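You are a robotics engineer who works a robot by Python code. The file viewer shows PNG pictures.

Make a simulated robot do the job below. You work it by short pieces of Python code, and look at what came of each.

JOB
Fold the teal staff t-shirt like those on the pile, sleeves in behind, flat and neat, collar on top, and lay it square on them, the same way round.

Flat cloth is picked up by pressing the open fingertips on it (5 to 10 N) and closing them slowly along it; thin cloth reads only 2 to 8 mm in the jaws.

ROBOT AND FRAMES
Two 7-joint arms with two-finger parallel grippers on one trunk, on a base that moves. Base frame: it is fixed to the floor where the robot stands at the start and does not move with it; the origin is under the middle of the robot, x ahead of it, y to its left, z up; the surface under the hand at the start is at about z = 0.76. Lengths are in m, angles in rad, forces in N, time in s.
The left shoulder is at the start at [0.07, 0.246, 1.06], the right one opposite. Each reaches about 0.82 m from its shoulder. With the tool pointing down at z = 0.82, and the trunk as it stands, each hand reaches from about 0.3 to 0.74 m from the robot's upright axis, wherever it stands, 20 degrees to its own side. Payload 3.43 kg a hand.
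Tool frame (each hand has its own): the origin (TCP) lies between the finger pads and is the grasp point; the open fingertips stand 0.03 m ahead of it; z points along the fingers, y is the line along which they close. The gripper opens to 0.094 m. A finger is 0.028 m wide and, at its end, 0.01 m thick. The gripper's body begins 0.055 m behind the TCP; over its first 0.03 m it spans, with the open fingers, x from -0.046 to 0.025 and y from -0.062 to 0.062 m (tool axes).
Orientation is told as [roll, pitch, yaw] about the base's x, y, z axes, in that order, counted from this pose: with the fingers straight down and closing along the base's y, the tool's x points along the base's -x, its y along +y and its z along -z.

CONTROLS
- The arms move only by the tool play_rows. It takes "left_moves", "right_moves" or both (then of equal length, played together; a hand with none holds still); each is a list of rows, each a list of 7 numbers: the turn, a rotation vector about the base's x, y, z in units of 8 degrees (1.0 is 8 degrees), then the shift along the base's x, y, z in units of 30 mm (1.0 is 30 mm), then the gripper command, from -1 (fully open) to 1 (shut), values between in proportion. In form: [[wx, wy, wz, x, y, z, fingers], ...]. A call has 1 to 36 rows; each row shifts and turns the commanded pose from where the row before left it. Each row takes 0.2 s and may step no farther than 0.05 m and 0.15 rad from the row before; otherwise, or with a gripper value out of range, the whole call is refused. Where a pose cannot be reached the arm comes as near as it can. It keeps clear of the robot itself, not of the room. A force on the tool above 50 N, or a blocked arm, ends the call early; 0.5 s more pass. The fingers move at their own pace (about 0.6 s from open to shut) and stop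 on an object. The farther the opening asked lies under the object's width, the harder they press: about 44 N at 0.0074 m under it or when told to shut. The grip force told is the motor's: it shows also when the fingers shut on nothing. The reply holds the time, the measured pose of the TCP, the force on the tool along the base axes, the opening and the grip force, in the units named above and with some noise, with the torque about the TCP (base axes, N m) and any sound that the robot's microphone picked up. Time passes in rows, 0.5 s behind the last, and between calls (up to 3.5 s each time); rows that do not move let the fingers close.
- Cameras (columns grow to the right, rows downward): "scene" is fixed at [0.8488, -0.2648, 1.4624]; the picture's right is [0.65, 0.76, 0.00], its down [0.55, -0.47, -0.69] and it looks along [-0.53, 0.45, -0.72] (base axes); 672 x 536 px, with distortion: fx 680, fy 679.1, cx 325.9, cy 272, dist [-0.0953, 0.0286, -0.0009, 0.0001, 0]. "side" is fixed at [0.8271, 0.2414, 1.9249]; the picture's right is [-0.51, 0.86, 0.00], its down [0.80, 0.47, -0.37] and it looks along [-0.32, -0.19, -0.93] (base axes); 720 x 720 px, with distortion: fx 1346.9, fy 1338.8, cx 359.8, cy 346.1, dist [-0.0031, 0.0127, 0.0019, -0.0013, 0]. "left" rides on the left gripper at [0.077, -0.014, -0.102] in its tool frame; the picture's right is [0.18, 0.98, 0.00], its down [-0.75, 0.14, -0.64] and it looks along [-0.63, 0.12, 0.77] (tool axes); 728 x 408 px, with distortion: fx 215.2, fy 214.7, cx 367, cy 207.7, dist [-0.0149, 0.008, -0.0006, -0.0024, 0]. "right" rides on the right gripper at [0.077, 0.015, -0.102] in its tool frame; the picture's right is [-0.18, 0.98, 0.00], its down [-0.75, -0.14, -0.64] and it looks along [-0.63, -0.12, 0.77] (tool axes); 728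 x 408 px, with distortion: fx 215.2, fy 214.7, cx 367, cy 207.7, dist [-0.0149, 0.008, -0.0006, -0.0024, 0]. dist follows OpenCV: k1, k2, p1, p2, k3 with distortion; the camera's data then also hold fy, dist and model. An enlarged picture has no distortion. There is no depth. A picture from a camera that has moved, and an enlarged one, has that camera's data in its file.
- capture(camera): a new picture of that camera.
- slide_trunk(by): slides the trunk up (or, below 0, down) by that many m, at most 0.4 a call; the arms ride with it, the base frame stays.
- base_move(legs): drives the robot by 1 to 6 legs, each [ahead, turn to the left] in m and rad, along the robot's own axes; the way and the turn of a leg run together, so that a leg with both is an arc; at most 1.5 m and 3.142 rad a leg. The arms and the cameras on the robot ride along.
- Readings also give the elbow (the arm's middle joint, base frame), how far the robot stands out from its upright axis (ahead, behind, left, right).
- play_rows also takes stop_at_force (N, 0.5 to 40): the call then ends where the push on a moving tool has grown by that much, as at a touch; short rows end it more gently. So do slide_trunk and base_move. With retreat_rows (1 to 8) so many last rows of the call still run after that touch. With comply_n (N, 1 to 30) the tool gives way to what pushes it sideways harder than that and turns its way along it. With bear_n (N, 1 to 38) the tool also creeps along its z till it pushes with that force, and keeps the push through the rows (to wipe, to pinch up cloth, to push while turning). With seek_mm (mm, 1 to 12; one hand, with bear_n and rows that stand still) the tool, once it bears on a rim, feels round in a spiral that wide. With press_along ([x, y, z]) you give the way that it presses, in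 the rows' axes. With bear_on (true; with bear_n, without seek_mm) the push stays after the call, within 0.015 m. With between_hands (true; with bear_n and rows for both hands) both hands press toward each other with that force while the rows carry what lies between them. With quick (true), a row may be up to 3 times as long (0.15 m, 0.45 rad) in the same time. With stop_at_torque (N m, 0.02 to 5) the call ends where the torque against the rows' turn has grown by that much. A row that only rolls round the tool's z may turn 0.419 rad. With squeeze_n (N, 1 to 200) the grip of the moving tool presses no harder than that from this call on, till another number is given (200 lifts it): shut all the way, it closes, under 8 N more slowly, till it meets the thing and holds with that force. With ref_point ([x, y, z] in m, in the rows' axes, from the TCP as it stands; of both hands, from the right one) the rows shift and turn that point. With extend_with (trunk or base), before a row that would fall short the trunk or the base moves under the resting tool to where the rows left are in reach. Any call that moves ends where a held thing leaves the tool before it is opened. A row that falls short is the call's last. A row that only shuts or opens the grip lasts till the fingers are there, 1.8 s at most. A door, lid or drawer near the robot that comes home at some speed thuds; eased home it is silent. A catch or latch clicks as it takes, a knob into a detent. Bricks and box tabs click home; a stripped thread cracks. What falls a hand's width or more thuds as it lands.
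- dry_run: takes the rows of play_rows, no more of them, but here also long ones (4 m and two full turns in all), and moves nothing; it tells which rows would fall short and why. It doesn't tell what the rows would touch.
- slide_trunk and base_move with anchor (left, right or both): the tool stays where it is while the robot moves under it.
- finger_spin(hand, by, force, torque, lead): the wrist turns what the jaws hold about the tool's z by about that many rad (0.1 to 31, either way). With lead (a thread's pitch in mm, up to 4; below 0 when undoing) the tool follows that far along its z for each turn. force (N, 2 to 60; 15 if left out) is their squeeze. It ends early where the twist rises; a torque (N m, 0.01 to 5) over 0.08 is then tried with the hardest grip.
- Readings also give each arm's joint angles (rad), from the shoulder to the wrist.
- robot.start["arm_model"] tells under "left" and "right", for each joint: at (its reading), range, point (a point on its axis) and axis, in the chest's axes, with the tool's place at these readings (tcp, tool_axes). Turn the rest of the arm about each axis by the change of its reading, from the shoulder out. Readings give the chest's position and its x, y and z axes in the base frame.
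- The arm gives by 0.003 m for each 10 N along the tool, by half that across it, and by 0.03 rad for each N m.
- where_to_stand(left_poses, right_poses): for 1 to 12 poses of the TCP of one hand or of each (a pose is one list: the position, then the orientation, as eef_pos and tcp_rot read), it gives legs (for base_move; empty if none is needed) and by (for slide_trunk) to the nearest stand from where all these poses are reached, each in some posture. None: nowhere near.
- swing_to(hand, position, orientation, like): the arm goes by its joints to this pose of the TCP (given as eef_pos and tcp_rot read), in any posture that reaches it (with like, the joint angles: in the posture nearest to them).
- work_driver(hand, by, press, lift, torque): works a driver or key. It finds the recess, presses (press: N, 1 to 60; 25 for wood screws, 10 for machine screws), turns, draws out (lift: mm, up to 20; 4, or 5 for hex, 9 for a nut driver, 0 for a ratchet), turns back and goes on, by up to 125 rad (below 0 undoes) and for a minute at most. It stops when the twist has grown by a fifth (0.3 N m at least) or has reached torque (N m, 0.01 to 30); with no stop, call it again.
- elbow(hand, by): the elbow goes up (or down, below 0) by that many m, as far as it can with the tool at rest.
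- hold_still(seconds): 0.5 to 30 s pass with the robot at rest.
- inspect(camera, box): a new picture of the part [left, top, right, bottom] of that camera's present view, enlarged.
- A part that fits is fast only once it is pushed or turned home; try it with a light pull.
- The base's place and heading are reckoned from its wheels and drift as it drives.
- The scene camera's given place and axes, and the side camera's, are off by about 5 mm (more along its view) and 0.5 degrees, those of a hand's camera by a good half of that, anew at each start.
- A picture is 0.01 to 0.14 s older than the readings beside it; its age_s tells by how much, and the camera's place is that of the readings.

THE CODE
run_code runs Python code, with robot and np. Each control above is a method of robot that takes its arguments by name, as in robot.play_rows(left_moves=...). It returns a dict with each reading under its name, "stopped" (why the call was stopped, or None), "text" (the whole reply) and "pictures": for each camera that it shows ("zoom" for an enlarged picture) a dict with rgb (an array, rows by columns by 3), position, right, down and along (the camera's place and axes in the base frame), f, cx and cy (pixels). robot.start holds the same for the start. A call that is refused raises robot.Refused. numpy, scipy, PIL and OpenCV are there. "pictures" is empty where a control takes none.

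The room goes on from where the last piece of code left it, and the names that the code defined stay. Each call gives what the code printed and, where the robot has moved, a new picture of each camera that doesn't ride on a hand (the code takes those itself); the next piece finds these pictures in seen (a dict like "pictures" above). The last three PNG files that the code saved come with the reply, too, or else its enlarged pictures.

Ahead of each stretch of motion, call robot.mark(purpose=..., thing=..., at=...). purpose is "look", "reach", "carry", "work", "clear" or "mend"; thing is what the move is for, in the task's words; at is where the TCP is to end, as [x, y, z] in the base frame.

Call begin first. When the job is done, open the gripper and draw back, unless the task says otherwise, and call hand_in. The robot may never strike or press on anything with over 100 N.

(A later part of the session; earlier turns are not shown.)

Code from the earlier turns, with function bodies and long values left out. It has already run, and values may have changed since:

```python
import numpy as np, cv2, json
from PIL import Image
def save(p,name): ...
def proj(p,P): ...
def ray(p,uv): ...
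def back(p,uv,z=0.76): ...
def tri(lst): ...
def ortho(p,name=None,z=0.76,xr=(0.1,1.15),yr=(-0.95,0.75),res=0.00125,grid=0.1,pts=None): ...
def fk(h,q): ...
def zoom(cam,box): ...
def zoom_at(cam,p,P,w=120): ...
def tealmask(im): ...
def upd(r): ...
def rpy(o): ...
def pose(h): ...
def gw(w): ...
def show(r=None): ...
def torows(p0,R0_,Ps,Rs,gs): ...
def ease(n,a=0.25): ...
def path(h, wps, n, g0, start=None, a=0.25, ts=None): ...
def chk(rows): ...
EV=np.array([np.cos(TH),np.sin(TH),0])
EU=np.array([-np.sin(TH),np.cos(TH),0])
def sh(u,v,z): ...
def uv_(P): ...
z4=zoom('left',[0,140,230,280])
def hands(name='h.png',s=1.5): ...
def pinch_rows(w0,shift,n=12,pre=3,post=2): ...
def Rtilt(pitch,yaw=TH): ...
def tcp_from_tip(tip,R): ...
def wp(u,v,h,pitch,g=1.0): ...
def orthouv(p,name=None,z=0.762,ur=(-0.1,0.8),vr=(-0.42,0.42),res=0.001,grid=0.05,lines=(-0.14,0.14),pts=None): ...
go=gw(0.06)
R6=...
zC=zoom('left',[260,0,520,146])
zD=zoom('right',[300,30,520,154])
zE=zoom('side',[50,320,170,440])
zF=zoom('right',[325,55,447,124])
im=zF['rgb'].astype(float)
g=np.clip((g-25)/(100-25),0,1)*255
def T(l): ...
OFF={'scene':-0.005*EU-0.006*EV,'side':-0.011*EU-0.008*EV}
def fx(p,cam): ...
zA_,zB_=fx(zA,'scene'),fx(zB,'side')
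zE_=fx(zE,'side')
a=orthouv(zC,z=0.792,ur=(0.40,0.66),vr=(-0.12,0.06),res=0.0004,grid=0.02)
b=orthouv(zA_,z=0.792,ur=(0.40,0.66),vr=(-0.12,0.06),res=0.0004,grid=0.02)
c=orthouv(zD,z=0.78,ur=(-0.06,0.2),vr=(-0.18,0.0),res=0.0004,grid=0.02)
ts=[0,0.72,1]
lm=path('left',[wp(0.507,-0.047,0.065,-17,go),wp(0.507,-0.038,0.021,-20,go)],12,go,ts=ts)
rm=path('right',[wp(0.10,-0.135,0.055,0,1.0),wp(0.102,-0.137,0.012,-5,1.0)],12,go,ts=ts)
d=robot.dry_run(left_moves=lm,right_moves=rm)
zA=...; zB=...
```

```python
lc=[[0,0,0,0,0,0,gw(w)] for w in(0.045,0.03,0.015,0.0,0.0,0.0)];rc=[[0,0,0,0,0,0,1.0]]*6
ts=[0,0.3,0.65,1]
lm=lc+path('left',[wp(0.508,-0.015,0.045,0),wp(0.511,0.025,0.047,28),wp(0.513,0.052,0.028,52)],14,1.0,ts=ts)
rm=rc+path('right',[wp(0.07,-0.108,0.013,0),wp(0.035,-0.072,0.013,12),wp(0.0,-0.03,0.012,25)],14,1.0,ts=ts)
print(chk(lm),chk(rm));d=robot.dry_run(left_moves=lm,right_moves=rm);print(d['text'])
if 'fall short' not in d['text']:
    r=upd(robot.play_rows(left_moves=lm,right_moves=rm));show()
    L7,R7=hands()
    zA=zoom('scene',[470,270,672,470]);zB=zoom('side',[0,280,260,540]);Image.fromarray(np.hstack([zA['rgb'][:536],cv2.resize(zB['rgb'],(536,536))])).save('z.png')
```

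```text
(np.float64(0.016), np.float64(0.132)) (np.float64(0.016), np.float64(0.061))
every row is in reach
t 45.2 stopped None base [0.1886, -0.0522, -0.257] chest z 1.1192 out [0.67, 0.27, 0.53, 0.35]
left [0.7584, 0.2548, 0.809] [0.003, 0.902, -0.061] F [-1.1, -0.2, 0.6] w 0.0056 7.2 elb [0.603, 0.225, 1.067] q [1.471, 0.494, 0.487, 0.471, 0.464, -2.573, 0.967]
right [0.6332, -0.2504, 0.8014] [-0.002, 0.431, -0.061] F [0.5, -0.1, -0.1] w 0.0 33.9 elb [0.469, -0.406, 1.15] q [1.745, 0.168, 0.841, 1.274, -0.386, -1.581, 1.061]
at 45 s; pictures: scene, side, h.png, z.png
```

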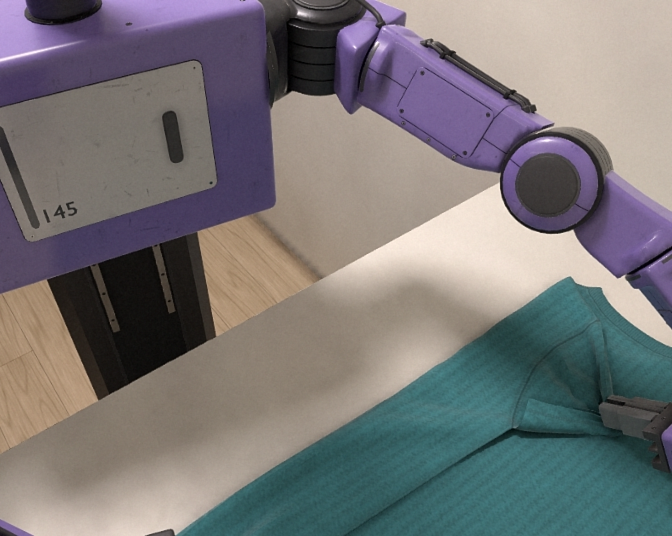

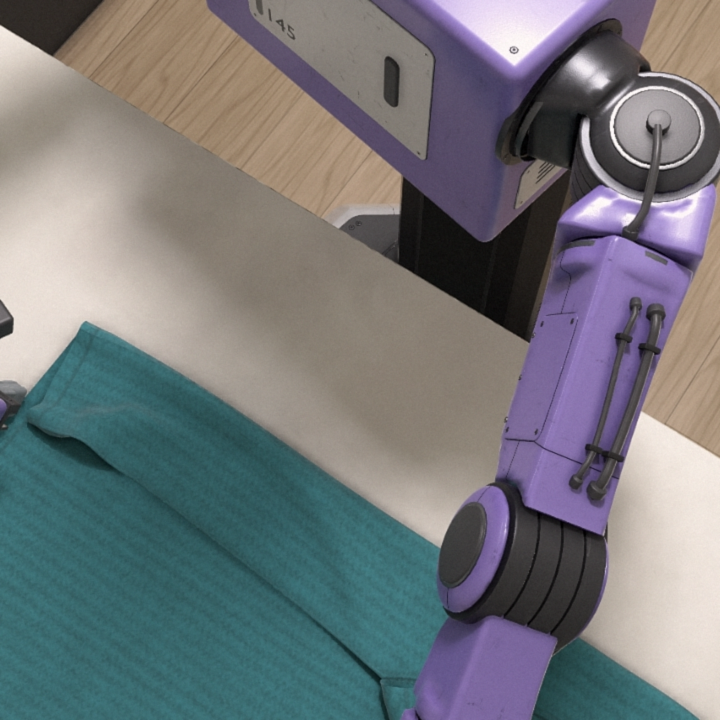

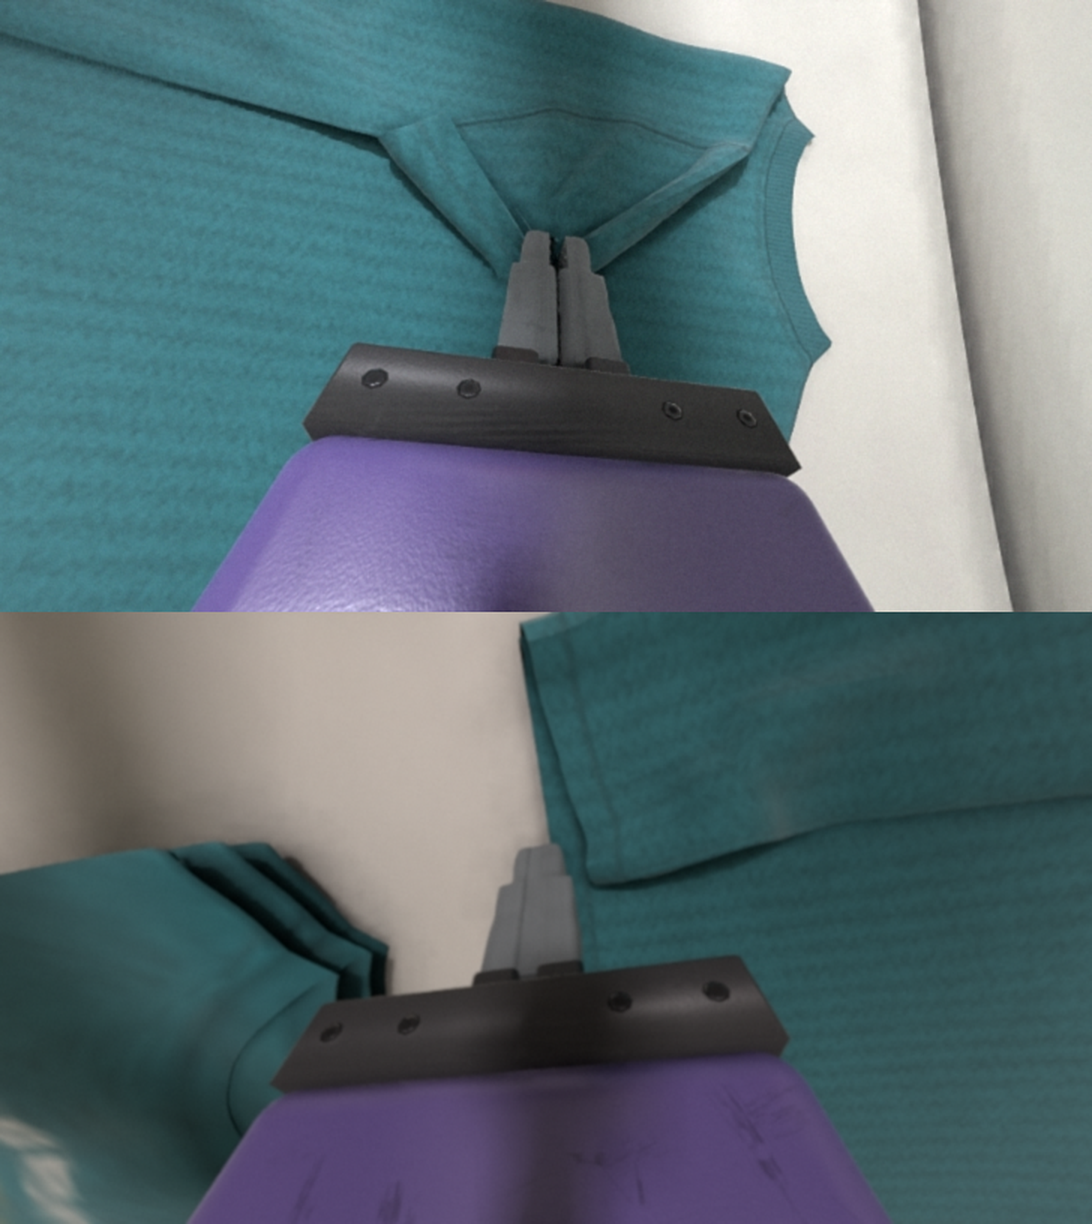

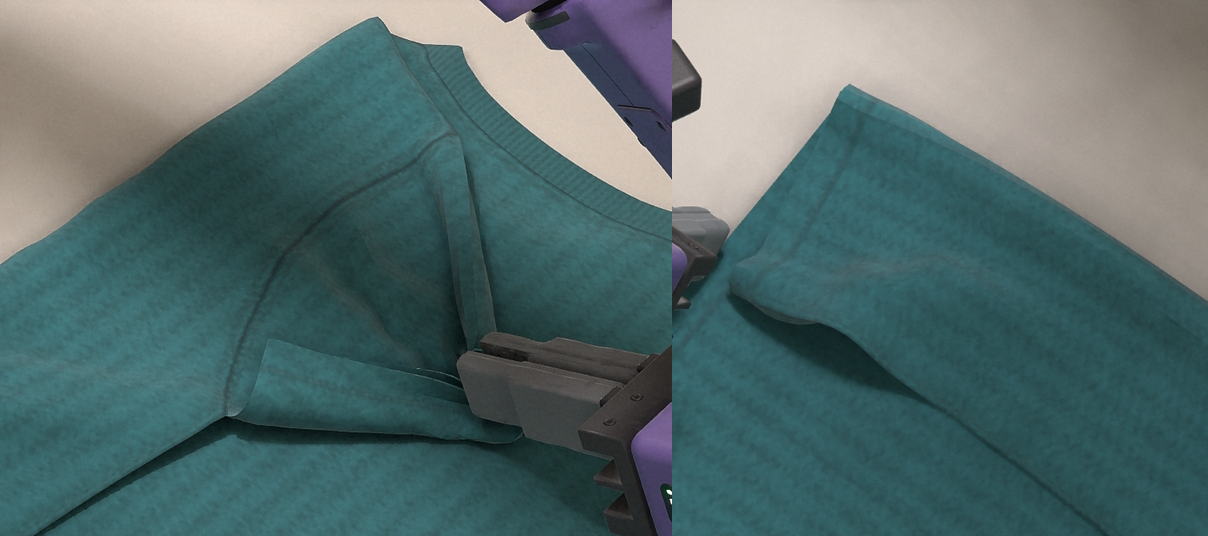

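```python
def fixed():
    return fx(robot.capture(camera='scene')['pictures']['scene'],'scene'),fx(robot.capture(camera='side')['pictures']['side'],'side')
Sc,Sd=fixed()
Image.fromarray(np.vstack([orthouv(L7,z=0.766,vr=(-0.2,0.15)),orthouv(Sc,z=0.766,vr=(-0.2,0.15)),orthouv(Sd,z=0.766,vr=(-0.2,0.15))])).save('o.png')
```

```text
at 45 s; pictures: o.png
```

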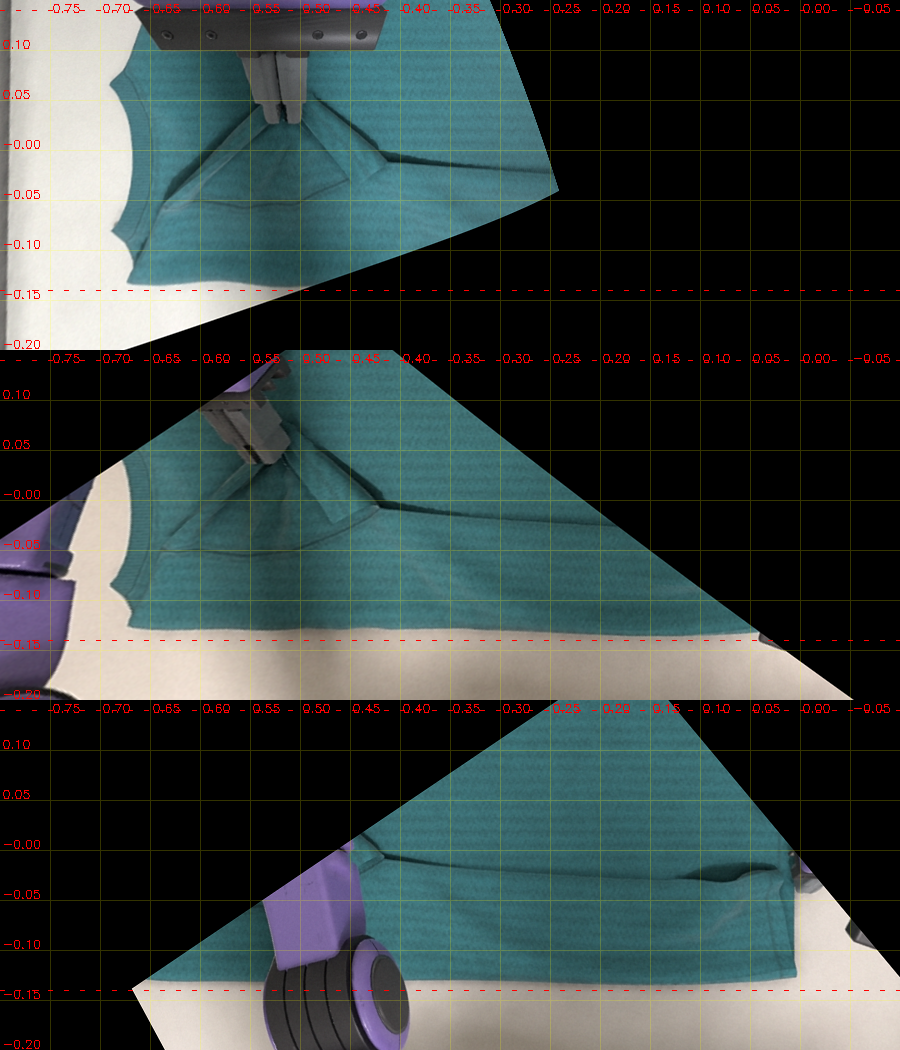

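```python
kw=dict(z=0.805,xr=(0.5,0.95),yr=(-0.78,-0.28),res=0.00075,grid=0.05)
Image.fromarray(np.hstack([ortho(R6,**kw)[:600,:666],ortho(z4,**kw)[:600,:666]])).save('o.png')
zP=zoom('right',[0,130,290,300]);save(zP,'p.png')
```

```text
at 45 s; pictures: o.png, p.png
```

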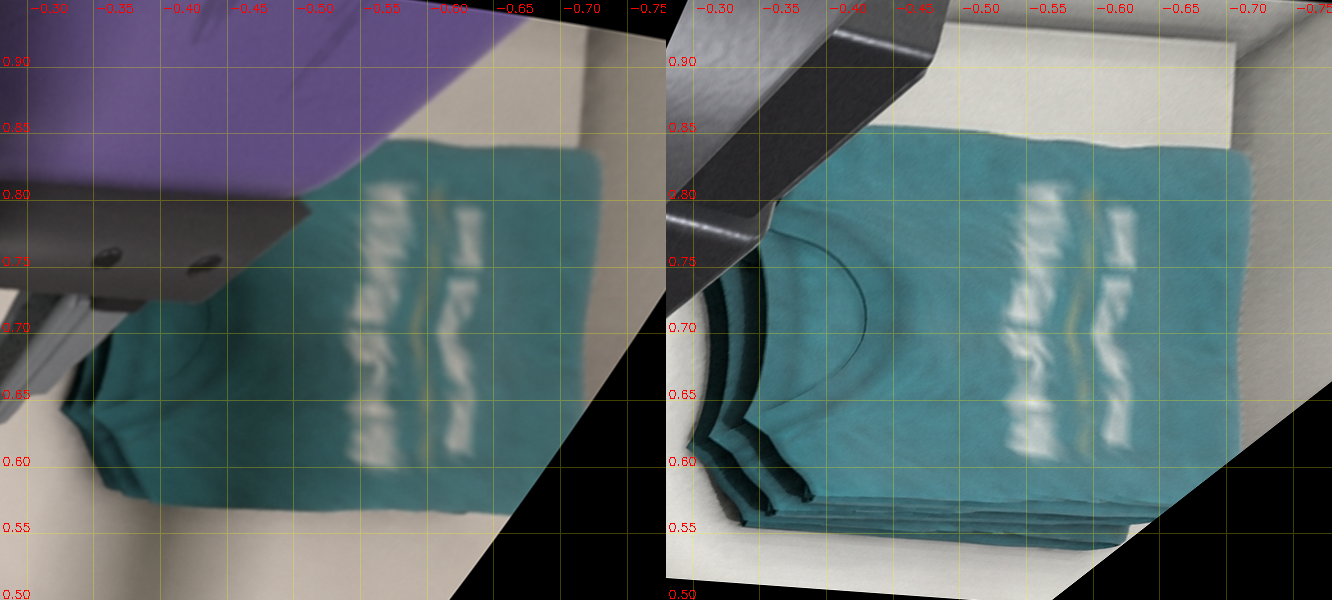

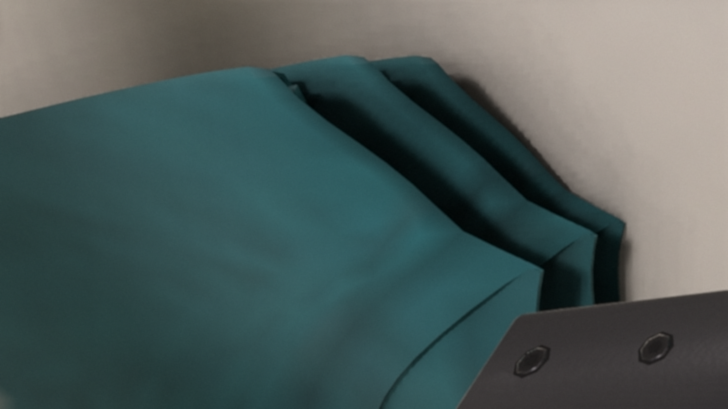

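```python
g3=gw(0.035)
lo=[[0,0,0,0,0,0,gw(w)] for w in(0.02,0.035,0.035)]
lm=lo+path('left',[wp(0.513,0.062,0.05,40,g3),wp(0.513,0.035,0.06,20,gw(0.02))],7,g3,ts=[0,0.45,1])
rm=[[0,0,0,0,0,0,1.0]]*3+path('right',[wp(0.015,0.03,0.08,8,gw(0.03))],7,1.0)
print(chk(lm),chk(rm));d=robot.dry_run(left_moves=lm,right_moves=rm);print(d['text'])
if 'fall short' not in d['text']:
    r=upd(robot.play_rows(left_moves=lm,right_moves=rm));show()
    L7,R7=hands()
    zA=fx(zoom('scene',[490,300,672,470]),'scene');zC=zoom('left',[230,40,530,240]);Image.fromarray(np.hstack([zA['rgb'][:409],zC['rgb'][:409]])).save('z.png')
    kw=dict(z=0.772,ur=(0.38,0.72),vr=(-0.16,0.14),res=0.0005,grid=0.02)
    Image.fromarray(np.hstack([orthouv(L7,**kw),orthouv(zA,**kw)])).save('o.png')
```

```text
(np.float64(0.016), np.float64(0.12)) (np.float64(0.017), np.float64(0.055))
every row is in reach
t 48.6 stopped None base [0.1886, -0.0522, -0.257] chest z 1.1201 out [0.61, 0.27, 0.56, 0.36]
left [0.729, 0.2572, 0.851] [-0.003, 0.349, -0.063] F [0.4, -0.1, 0.0] w 0.0216 0.1 elb [0.526, 0.36, 1.202] q [2.238, 0.986, 0.36, 1.552, -0.531, -1.567, 0.812]
right [0.6865, -0.2395, 0.8727] [-0.005, 0.141, -0.065] F [-0.5, -0.4, -0.6] w 0.0308 0.0 elb [0.458, -0.408, 1.201] q [1.918, 0.187, 0.892, 1.356, -0.545, -1.429, 1.098]
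at 49 s; pictures: scene, side, h.png, z.png, o.png
```

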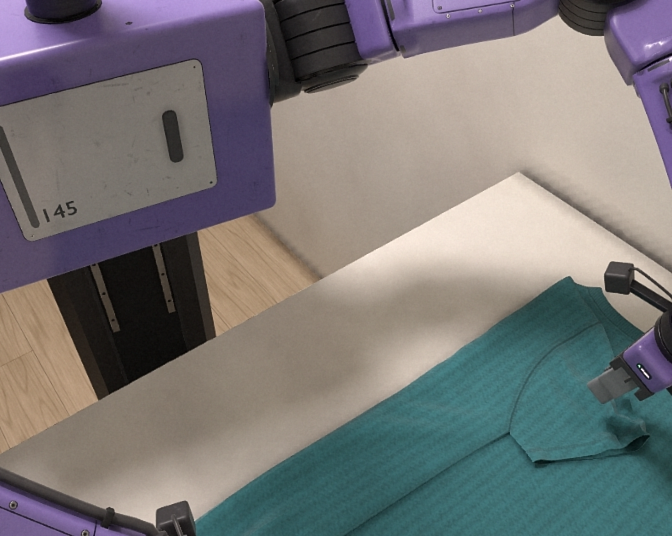

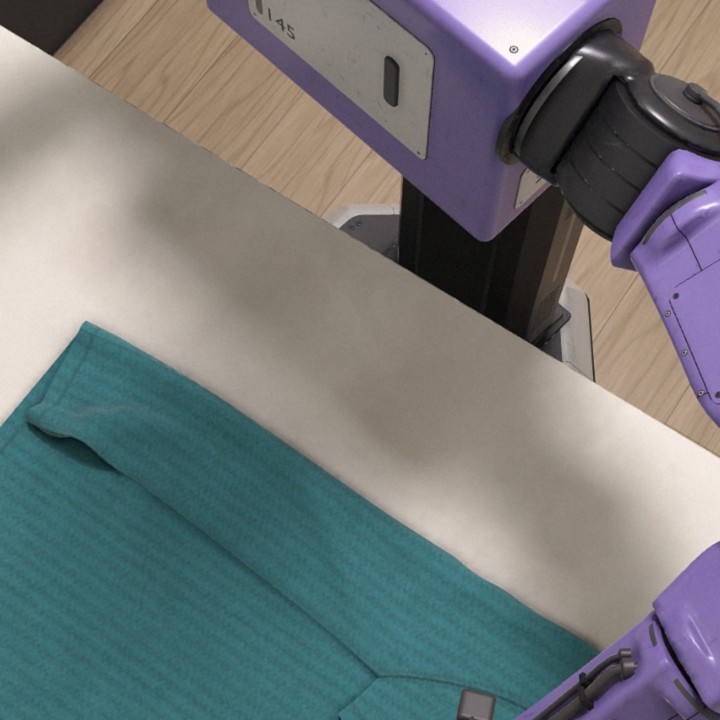

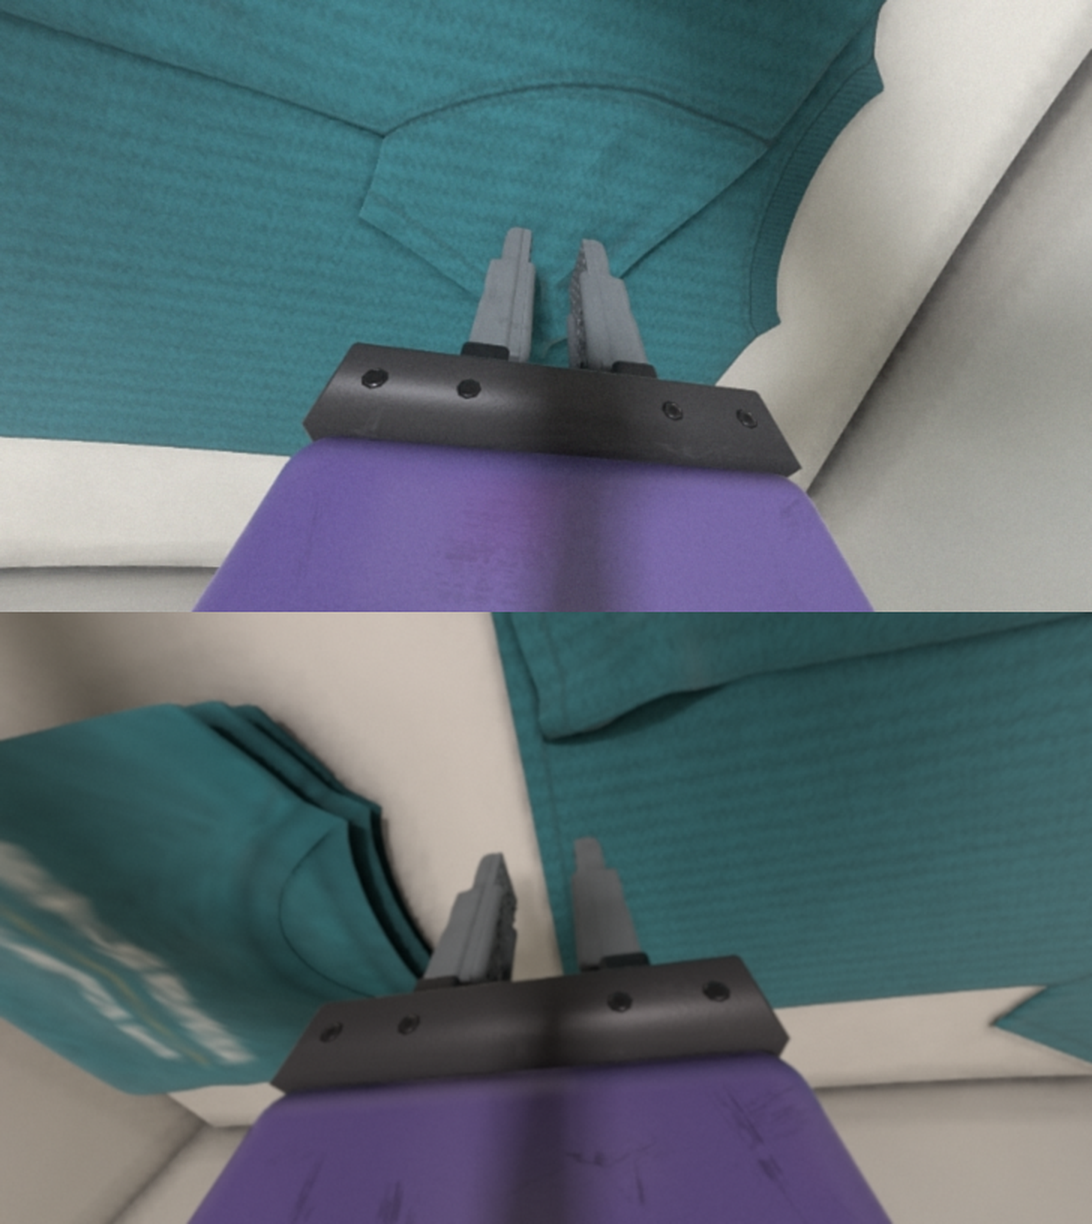

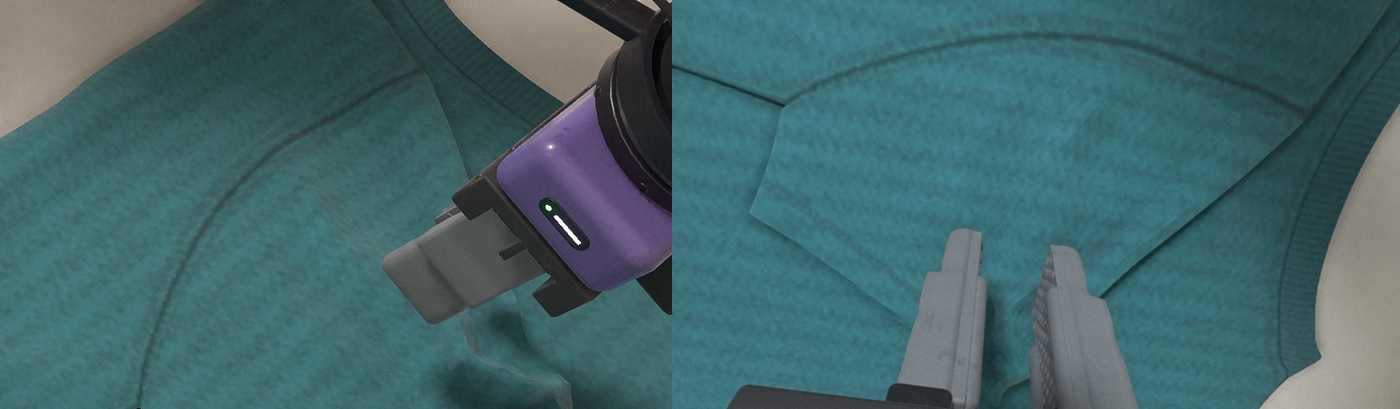

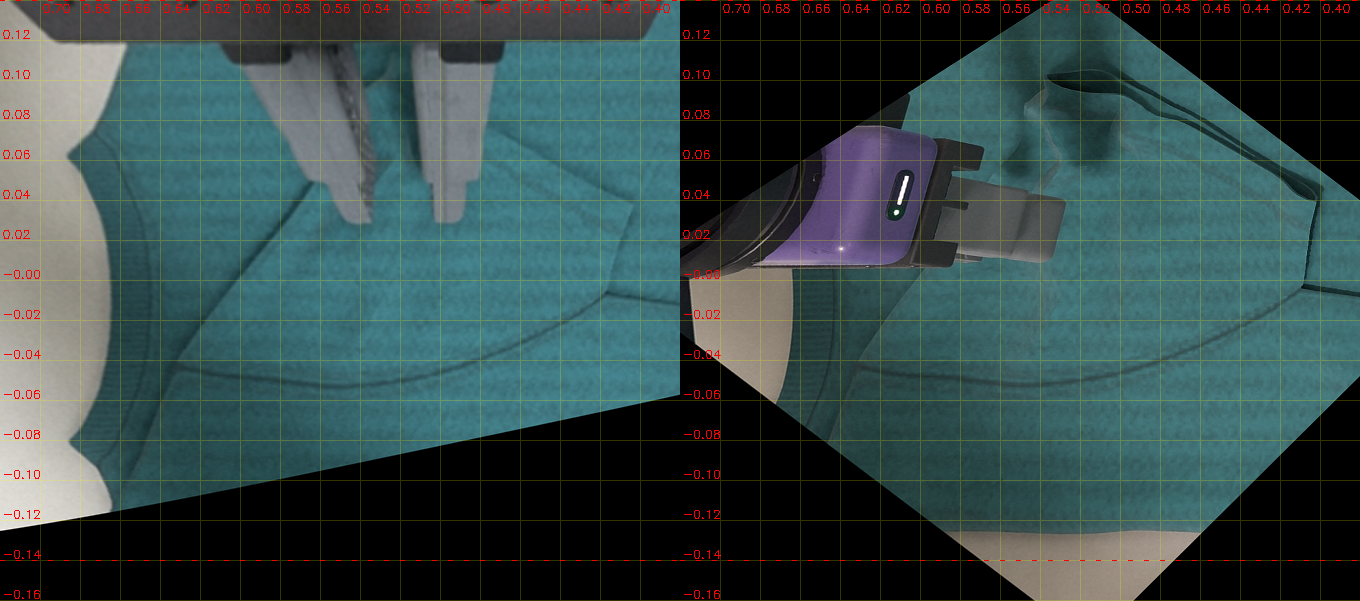

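```python
robot.mark(purpose='reach',thing='teal t-shirt, far sleeve and hem corner',at=[float(x) for x in wp(0.52,0.345,0.0,-15)[0]])
r=upd(robot.base_move(legs=[[0.11,0.0]]));show()
g3=gw(0.035)
lm=path('left',[wp(0.515,0.29,0.065,-15,g3)],8,gw(0.02))
rm=path('right',[wp(0.028,0.205,0.055,-8,g3)],8,gw(0.03))
print(chk(lm),chk(rm));d=robot.dry_run(left_moves=lm,right_moves=rm);print(d['text'])
if 'fall short' not in d['text']:
    r=upd(robot.play_rows(left_moves=lm,right_moves=rm));show()
    L8,R8=hands()
    a=orthouv(L8,z=0.761,ur=(0.36,0.70),vr=(0.18,0.45),res=0.0005,grid=0.02);b=orthouv(R8,z=0.761,ur=(-0.12,0.2),vr=(0.08,0.35),res=0.0005,grid=0.02)
    Image.fromarray(np.hstack([a[:540],b[:540]])).save('o.png')
```

```text
t 50.2 stopped None base [0.2992, -0.0795, -0.257] chest z 1.12 out [0.61, 0.27, 0.56, 0.36]
left [0.8341, 0.2317, 0.8501] [-0.005, 0.353, -0.059] F [0.3, -0.5, 0.2] w 0.0216 0.1 elb [0.63, 0.334, 1.202] q [2.238, 0.986, 0.36, 1.552, -0.529, -1.567, 0.812]
right [0.7929, -0.2651, 0.8714] [-0.005, 0.143, -0.061] F [0.6, 0.0, -0.3] w 0.0308 0.0 elb [0.564, -0.433, 1.201] q [1.916, 0.187, 0.892, 1.356, -0.546, -1.429, 1.098]
(np.float64(0.022), np.float64(0.102)) (np.float64(0.012), np.float64(0.047))
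every row is in reach
t 52.4 stopped None base [0.2992, -0.0795, -0.257] chest z 1.1198 out [0.62, 0.27, 0.56, 0.32]
left [0.9639, 0.2445, 0.8575] [0.0, -0.267, -0.061] F [0.2, 0.7, 0.5] w 0.0356 0.1 elb [0.629, 0.339, 1.193] q [2.196, 1.021, 0.44, 1.463, -1.016, -0.951, 0.665]
right [0.8519, -0.2365, 0.8481] [0.0, -0.143, -0.061] F [-0.2, -0.5, 0.1] w 0.034 0.0 elb [0.577, -0.402, 1.189] q [1.88, 0.068, 0.846, 1.272, -0.815, -1.107, 1.101]
at 52 s; pictures: scene, side, h.png, o.png
```

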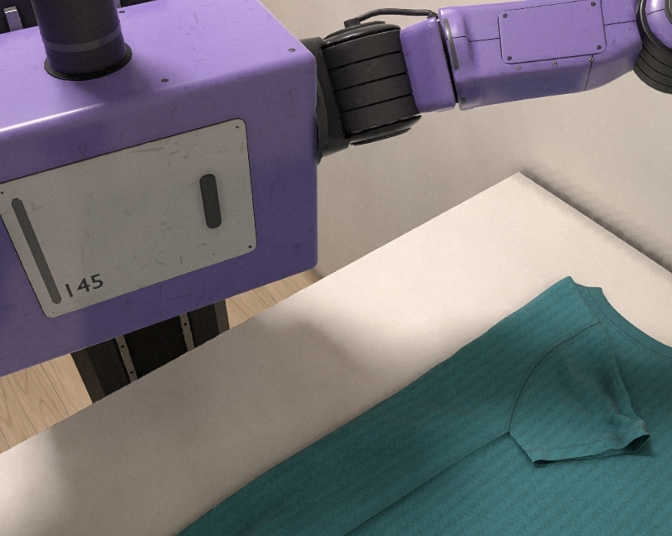

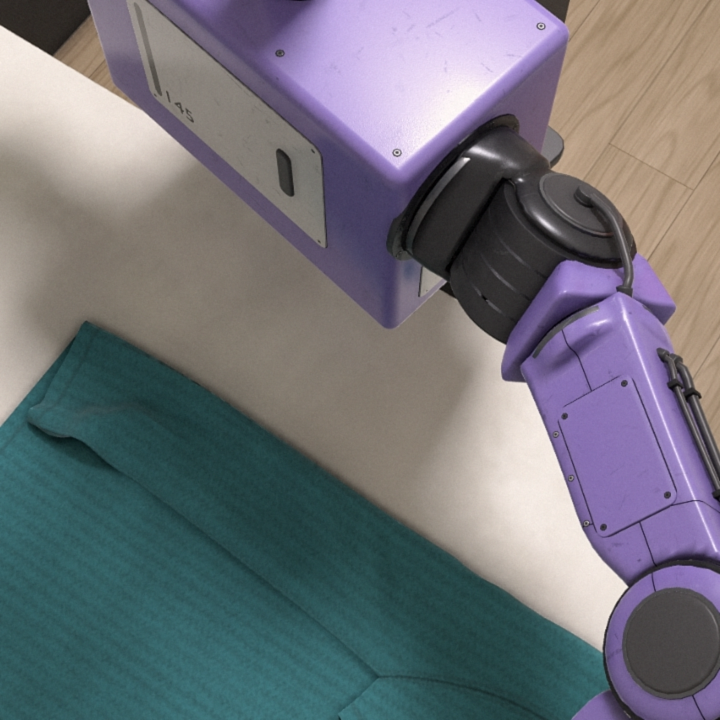

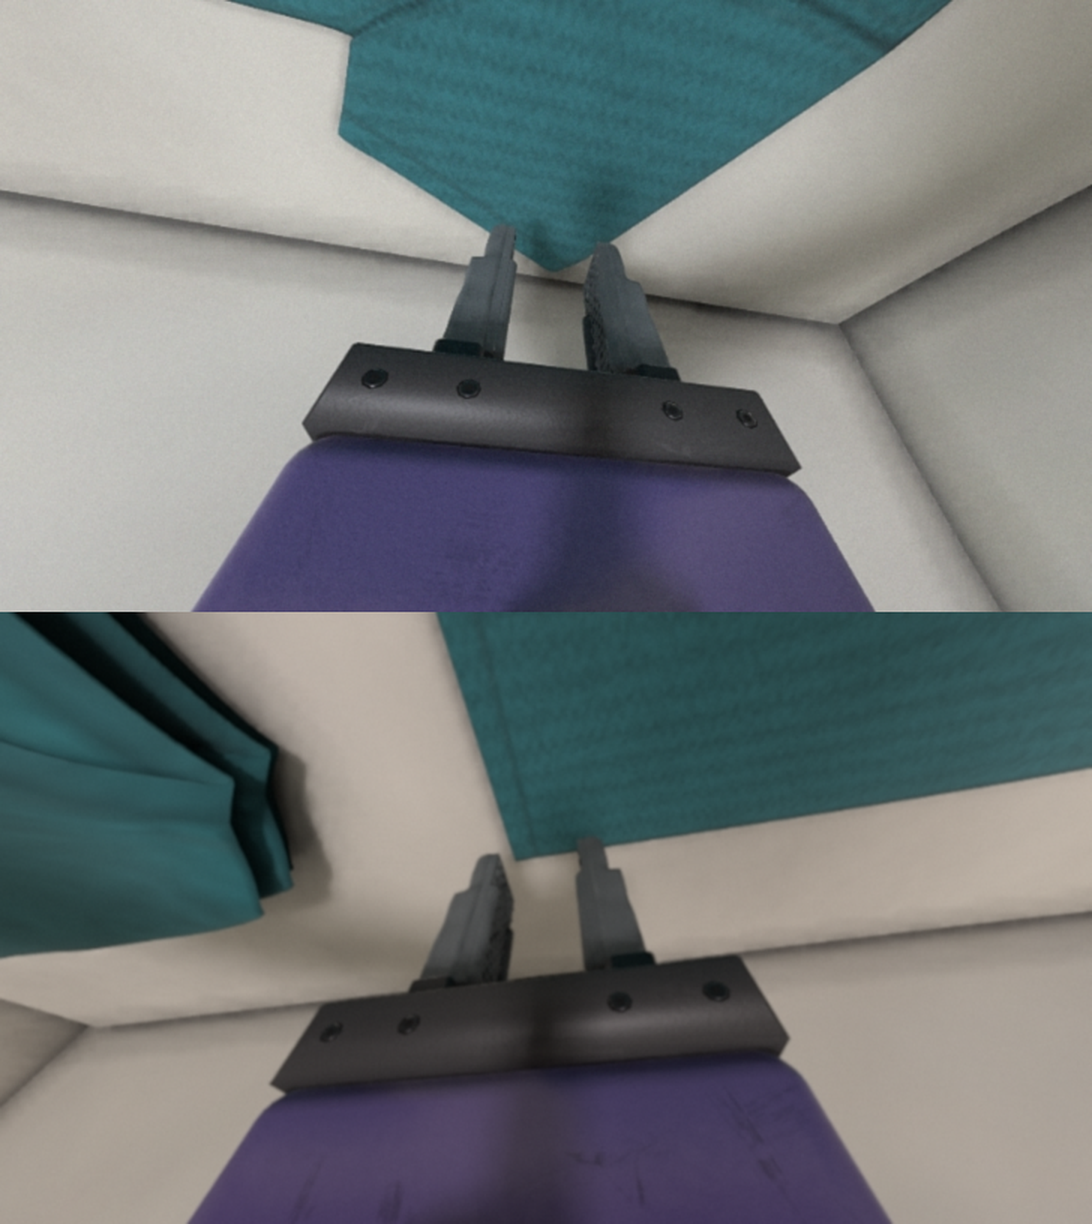

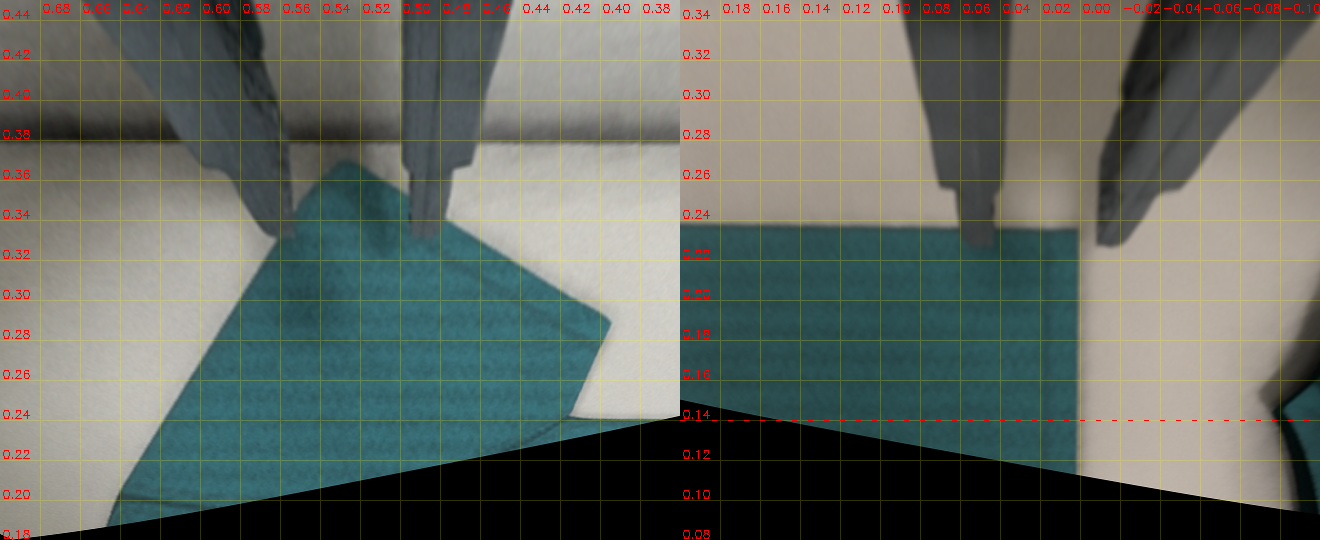

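```python
g3=gw(0.031)
lm=path('left',[wp(0.523,0.338,0.03,-15,g3),wp(0.523,0.350,0.011,-15,g3)],6,g3)
rm=path('right',[wp(0.028,0.219,0.028,-2,g3),wp(0.028,0.223,0.008,0,g3)],6,g3)
d=robot.dry_run(left_moves=lm+[[0,0,0,0,0,-0.4,g3]],right_moves=rm+[[0,0,0,0,0,-0.4,g3]]);print(d['text'])
if 'fall short' not in d['text']:
    r=upd(robot.play_rows(left_moves=lm,right_moves=rm));show()
    r=upd(robot.play_rows(left_moves=[[0,0,0,0,0,-0.003/0.03,g3]]*6,right_moves=[[0,0,0,0,0,-0.003/0.03,g3]]*6,stop_at_force=3.5));show()
    L9,R9=hands()
```

```text
every row is in reach
t 54.2 stopped None base [0.2992, -0.0795, -0.257] chest z 1.1198 out [0.66, 0.27, 0.55, 0.31]
left [1.0252, 0.2483, 0.8022] [-0.002, -0.258, -0.068] F [0.6, 0.4, 0.6] w 0.0308 0.0 elb [0.68, 0.283, 1.141] q [1.784, 0.817, 0.63, 0.995, -0.749, -0.913, 0.384]
right [0.8746, -0.2379, 0.8008] [-0.002, 0.002, -0.066] F [0.0, -0.2, -0.2] w 0.0308 0.1 elb [0.592, -0.363, 1.1209] q [1.642, -0.073, 0.873, 0.838, -0.632, -1.326, 0.937]
t 55.6 stopped stopped in row 5 (left hand): the force on the tool changed by as much as was asked; the commanded pose now lies on the row's line, as far along as the tool got base [0.2992, -0.0795, -0.257] chest z 1.1199 out [0.66, 0.27, 0.55, 0.31]
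left [1.0253, 0.2486, 0.7951] [-0.002, -0.258, -0.066] F [0.8, 0.1, 1.5] w 0.0308 0.0 elb [0.681, 0.283, 1.134] q [1.749, 0.82, 0.667, 0.977, -0.77, -0.911, 0.384]
right [0.8749, -0.2379, 0.7934] [-0.002, 0.002, -0.066] F [0.3, -0.4, 0.5] w 0.0308 0.1 elb [0.592, -0.363, 1.112] q [1.609, -0.072, 0.902, 0.815, -0.67, -1.337, 0.942]
at 56 s; pictures: scene, side, h.png
```

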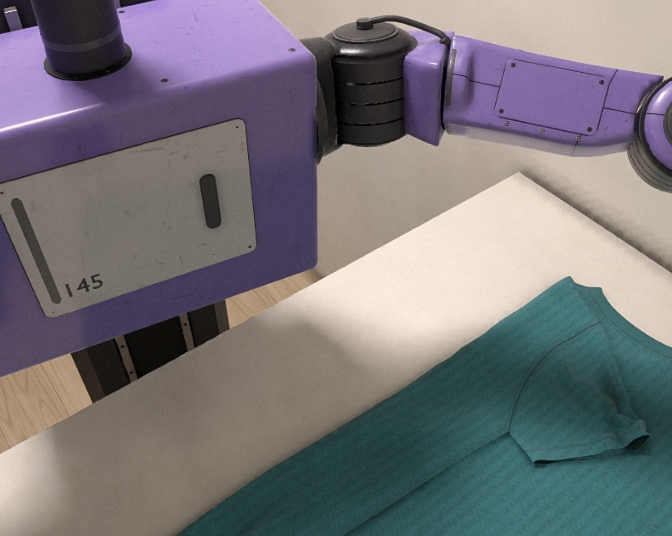

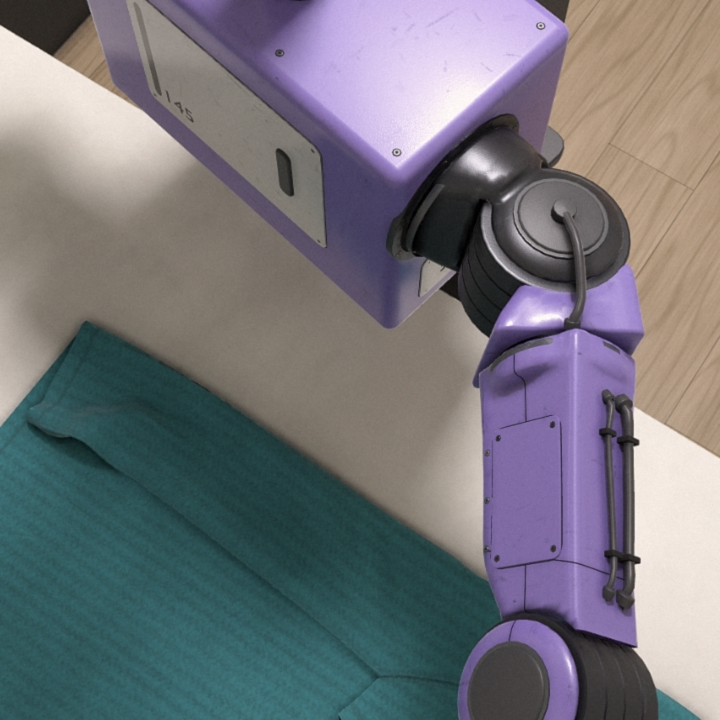

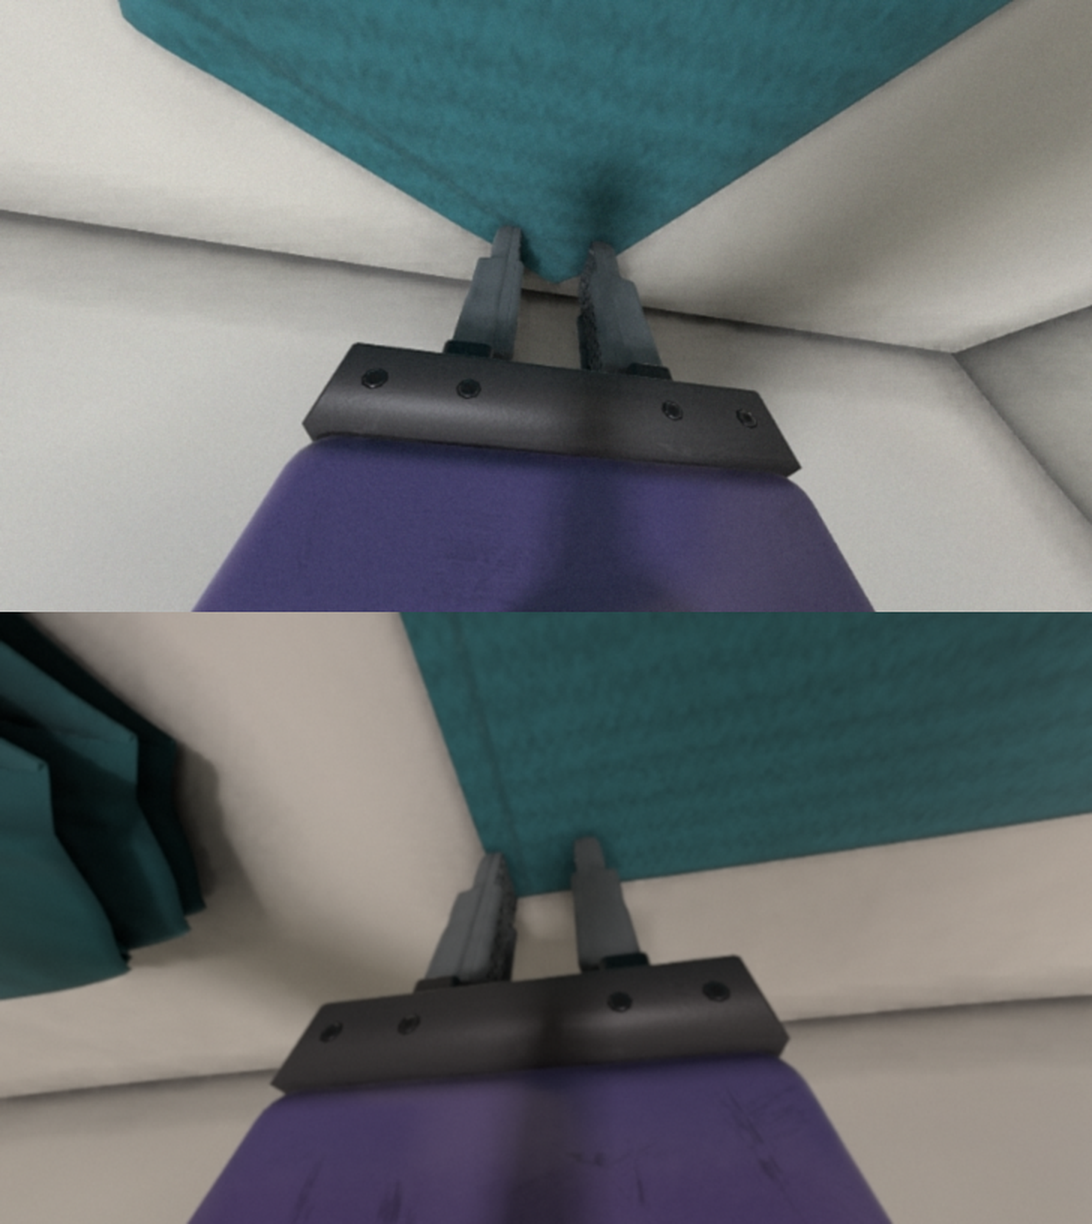

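```python
r=upd(robot.play_rows(left_moves=pinch_rows(0.031,[0,0,0],n=8),right_moves=pinch_rows(0.031,EU*0.012,n=8),bear_n=7));show()
L9,R9=hands()
a=zoom('left',[290,110,450,200]);b=zoom('right',[280,110,440,200]);Image.fromarray(np.hstack([a['rgb'],b['rgb']])).save('z.png')
```

```text
t 58.4 stopped None base [0.2992, -0.0795, -0.257] chest z 1.1201 out [0.66, 0.27, 0.55, 0.31]
left [1.026, 0.2475, 0.7945] [-0.002, -0.264, -0.061] F [-0.5, -0.1, 7.1] w 0.0024 33.5 elb [0.682, 0.2811, 1.133] q [1.74, 0.81, 0.665, 0.967, -0.764, -0.902, 0.384]
right [0.8748, -0.2276, 0.7921] [-0.009, 0.0, -0.066] F [-0.6, -2.2, 7.6] w 0.0 8.3 elb [0.593, -0.352, 1.109] q [1.595, -0.108, 0.895, 0.777, -0.661, -1.346, 0.949]
at 58 s; pictures: scene, side, h.png, z.png
```

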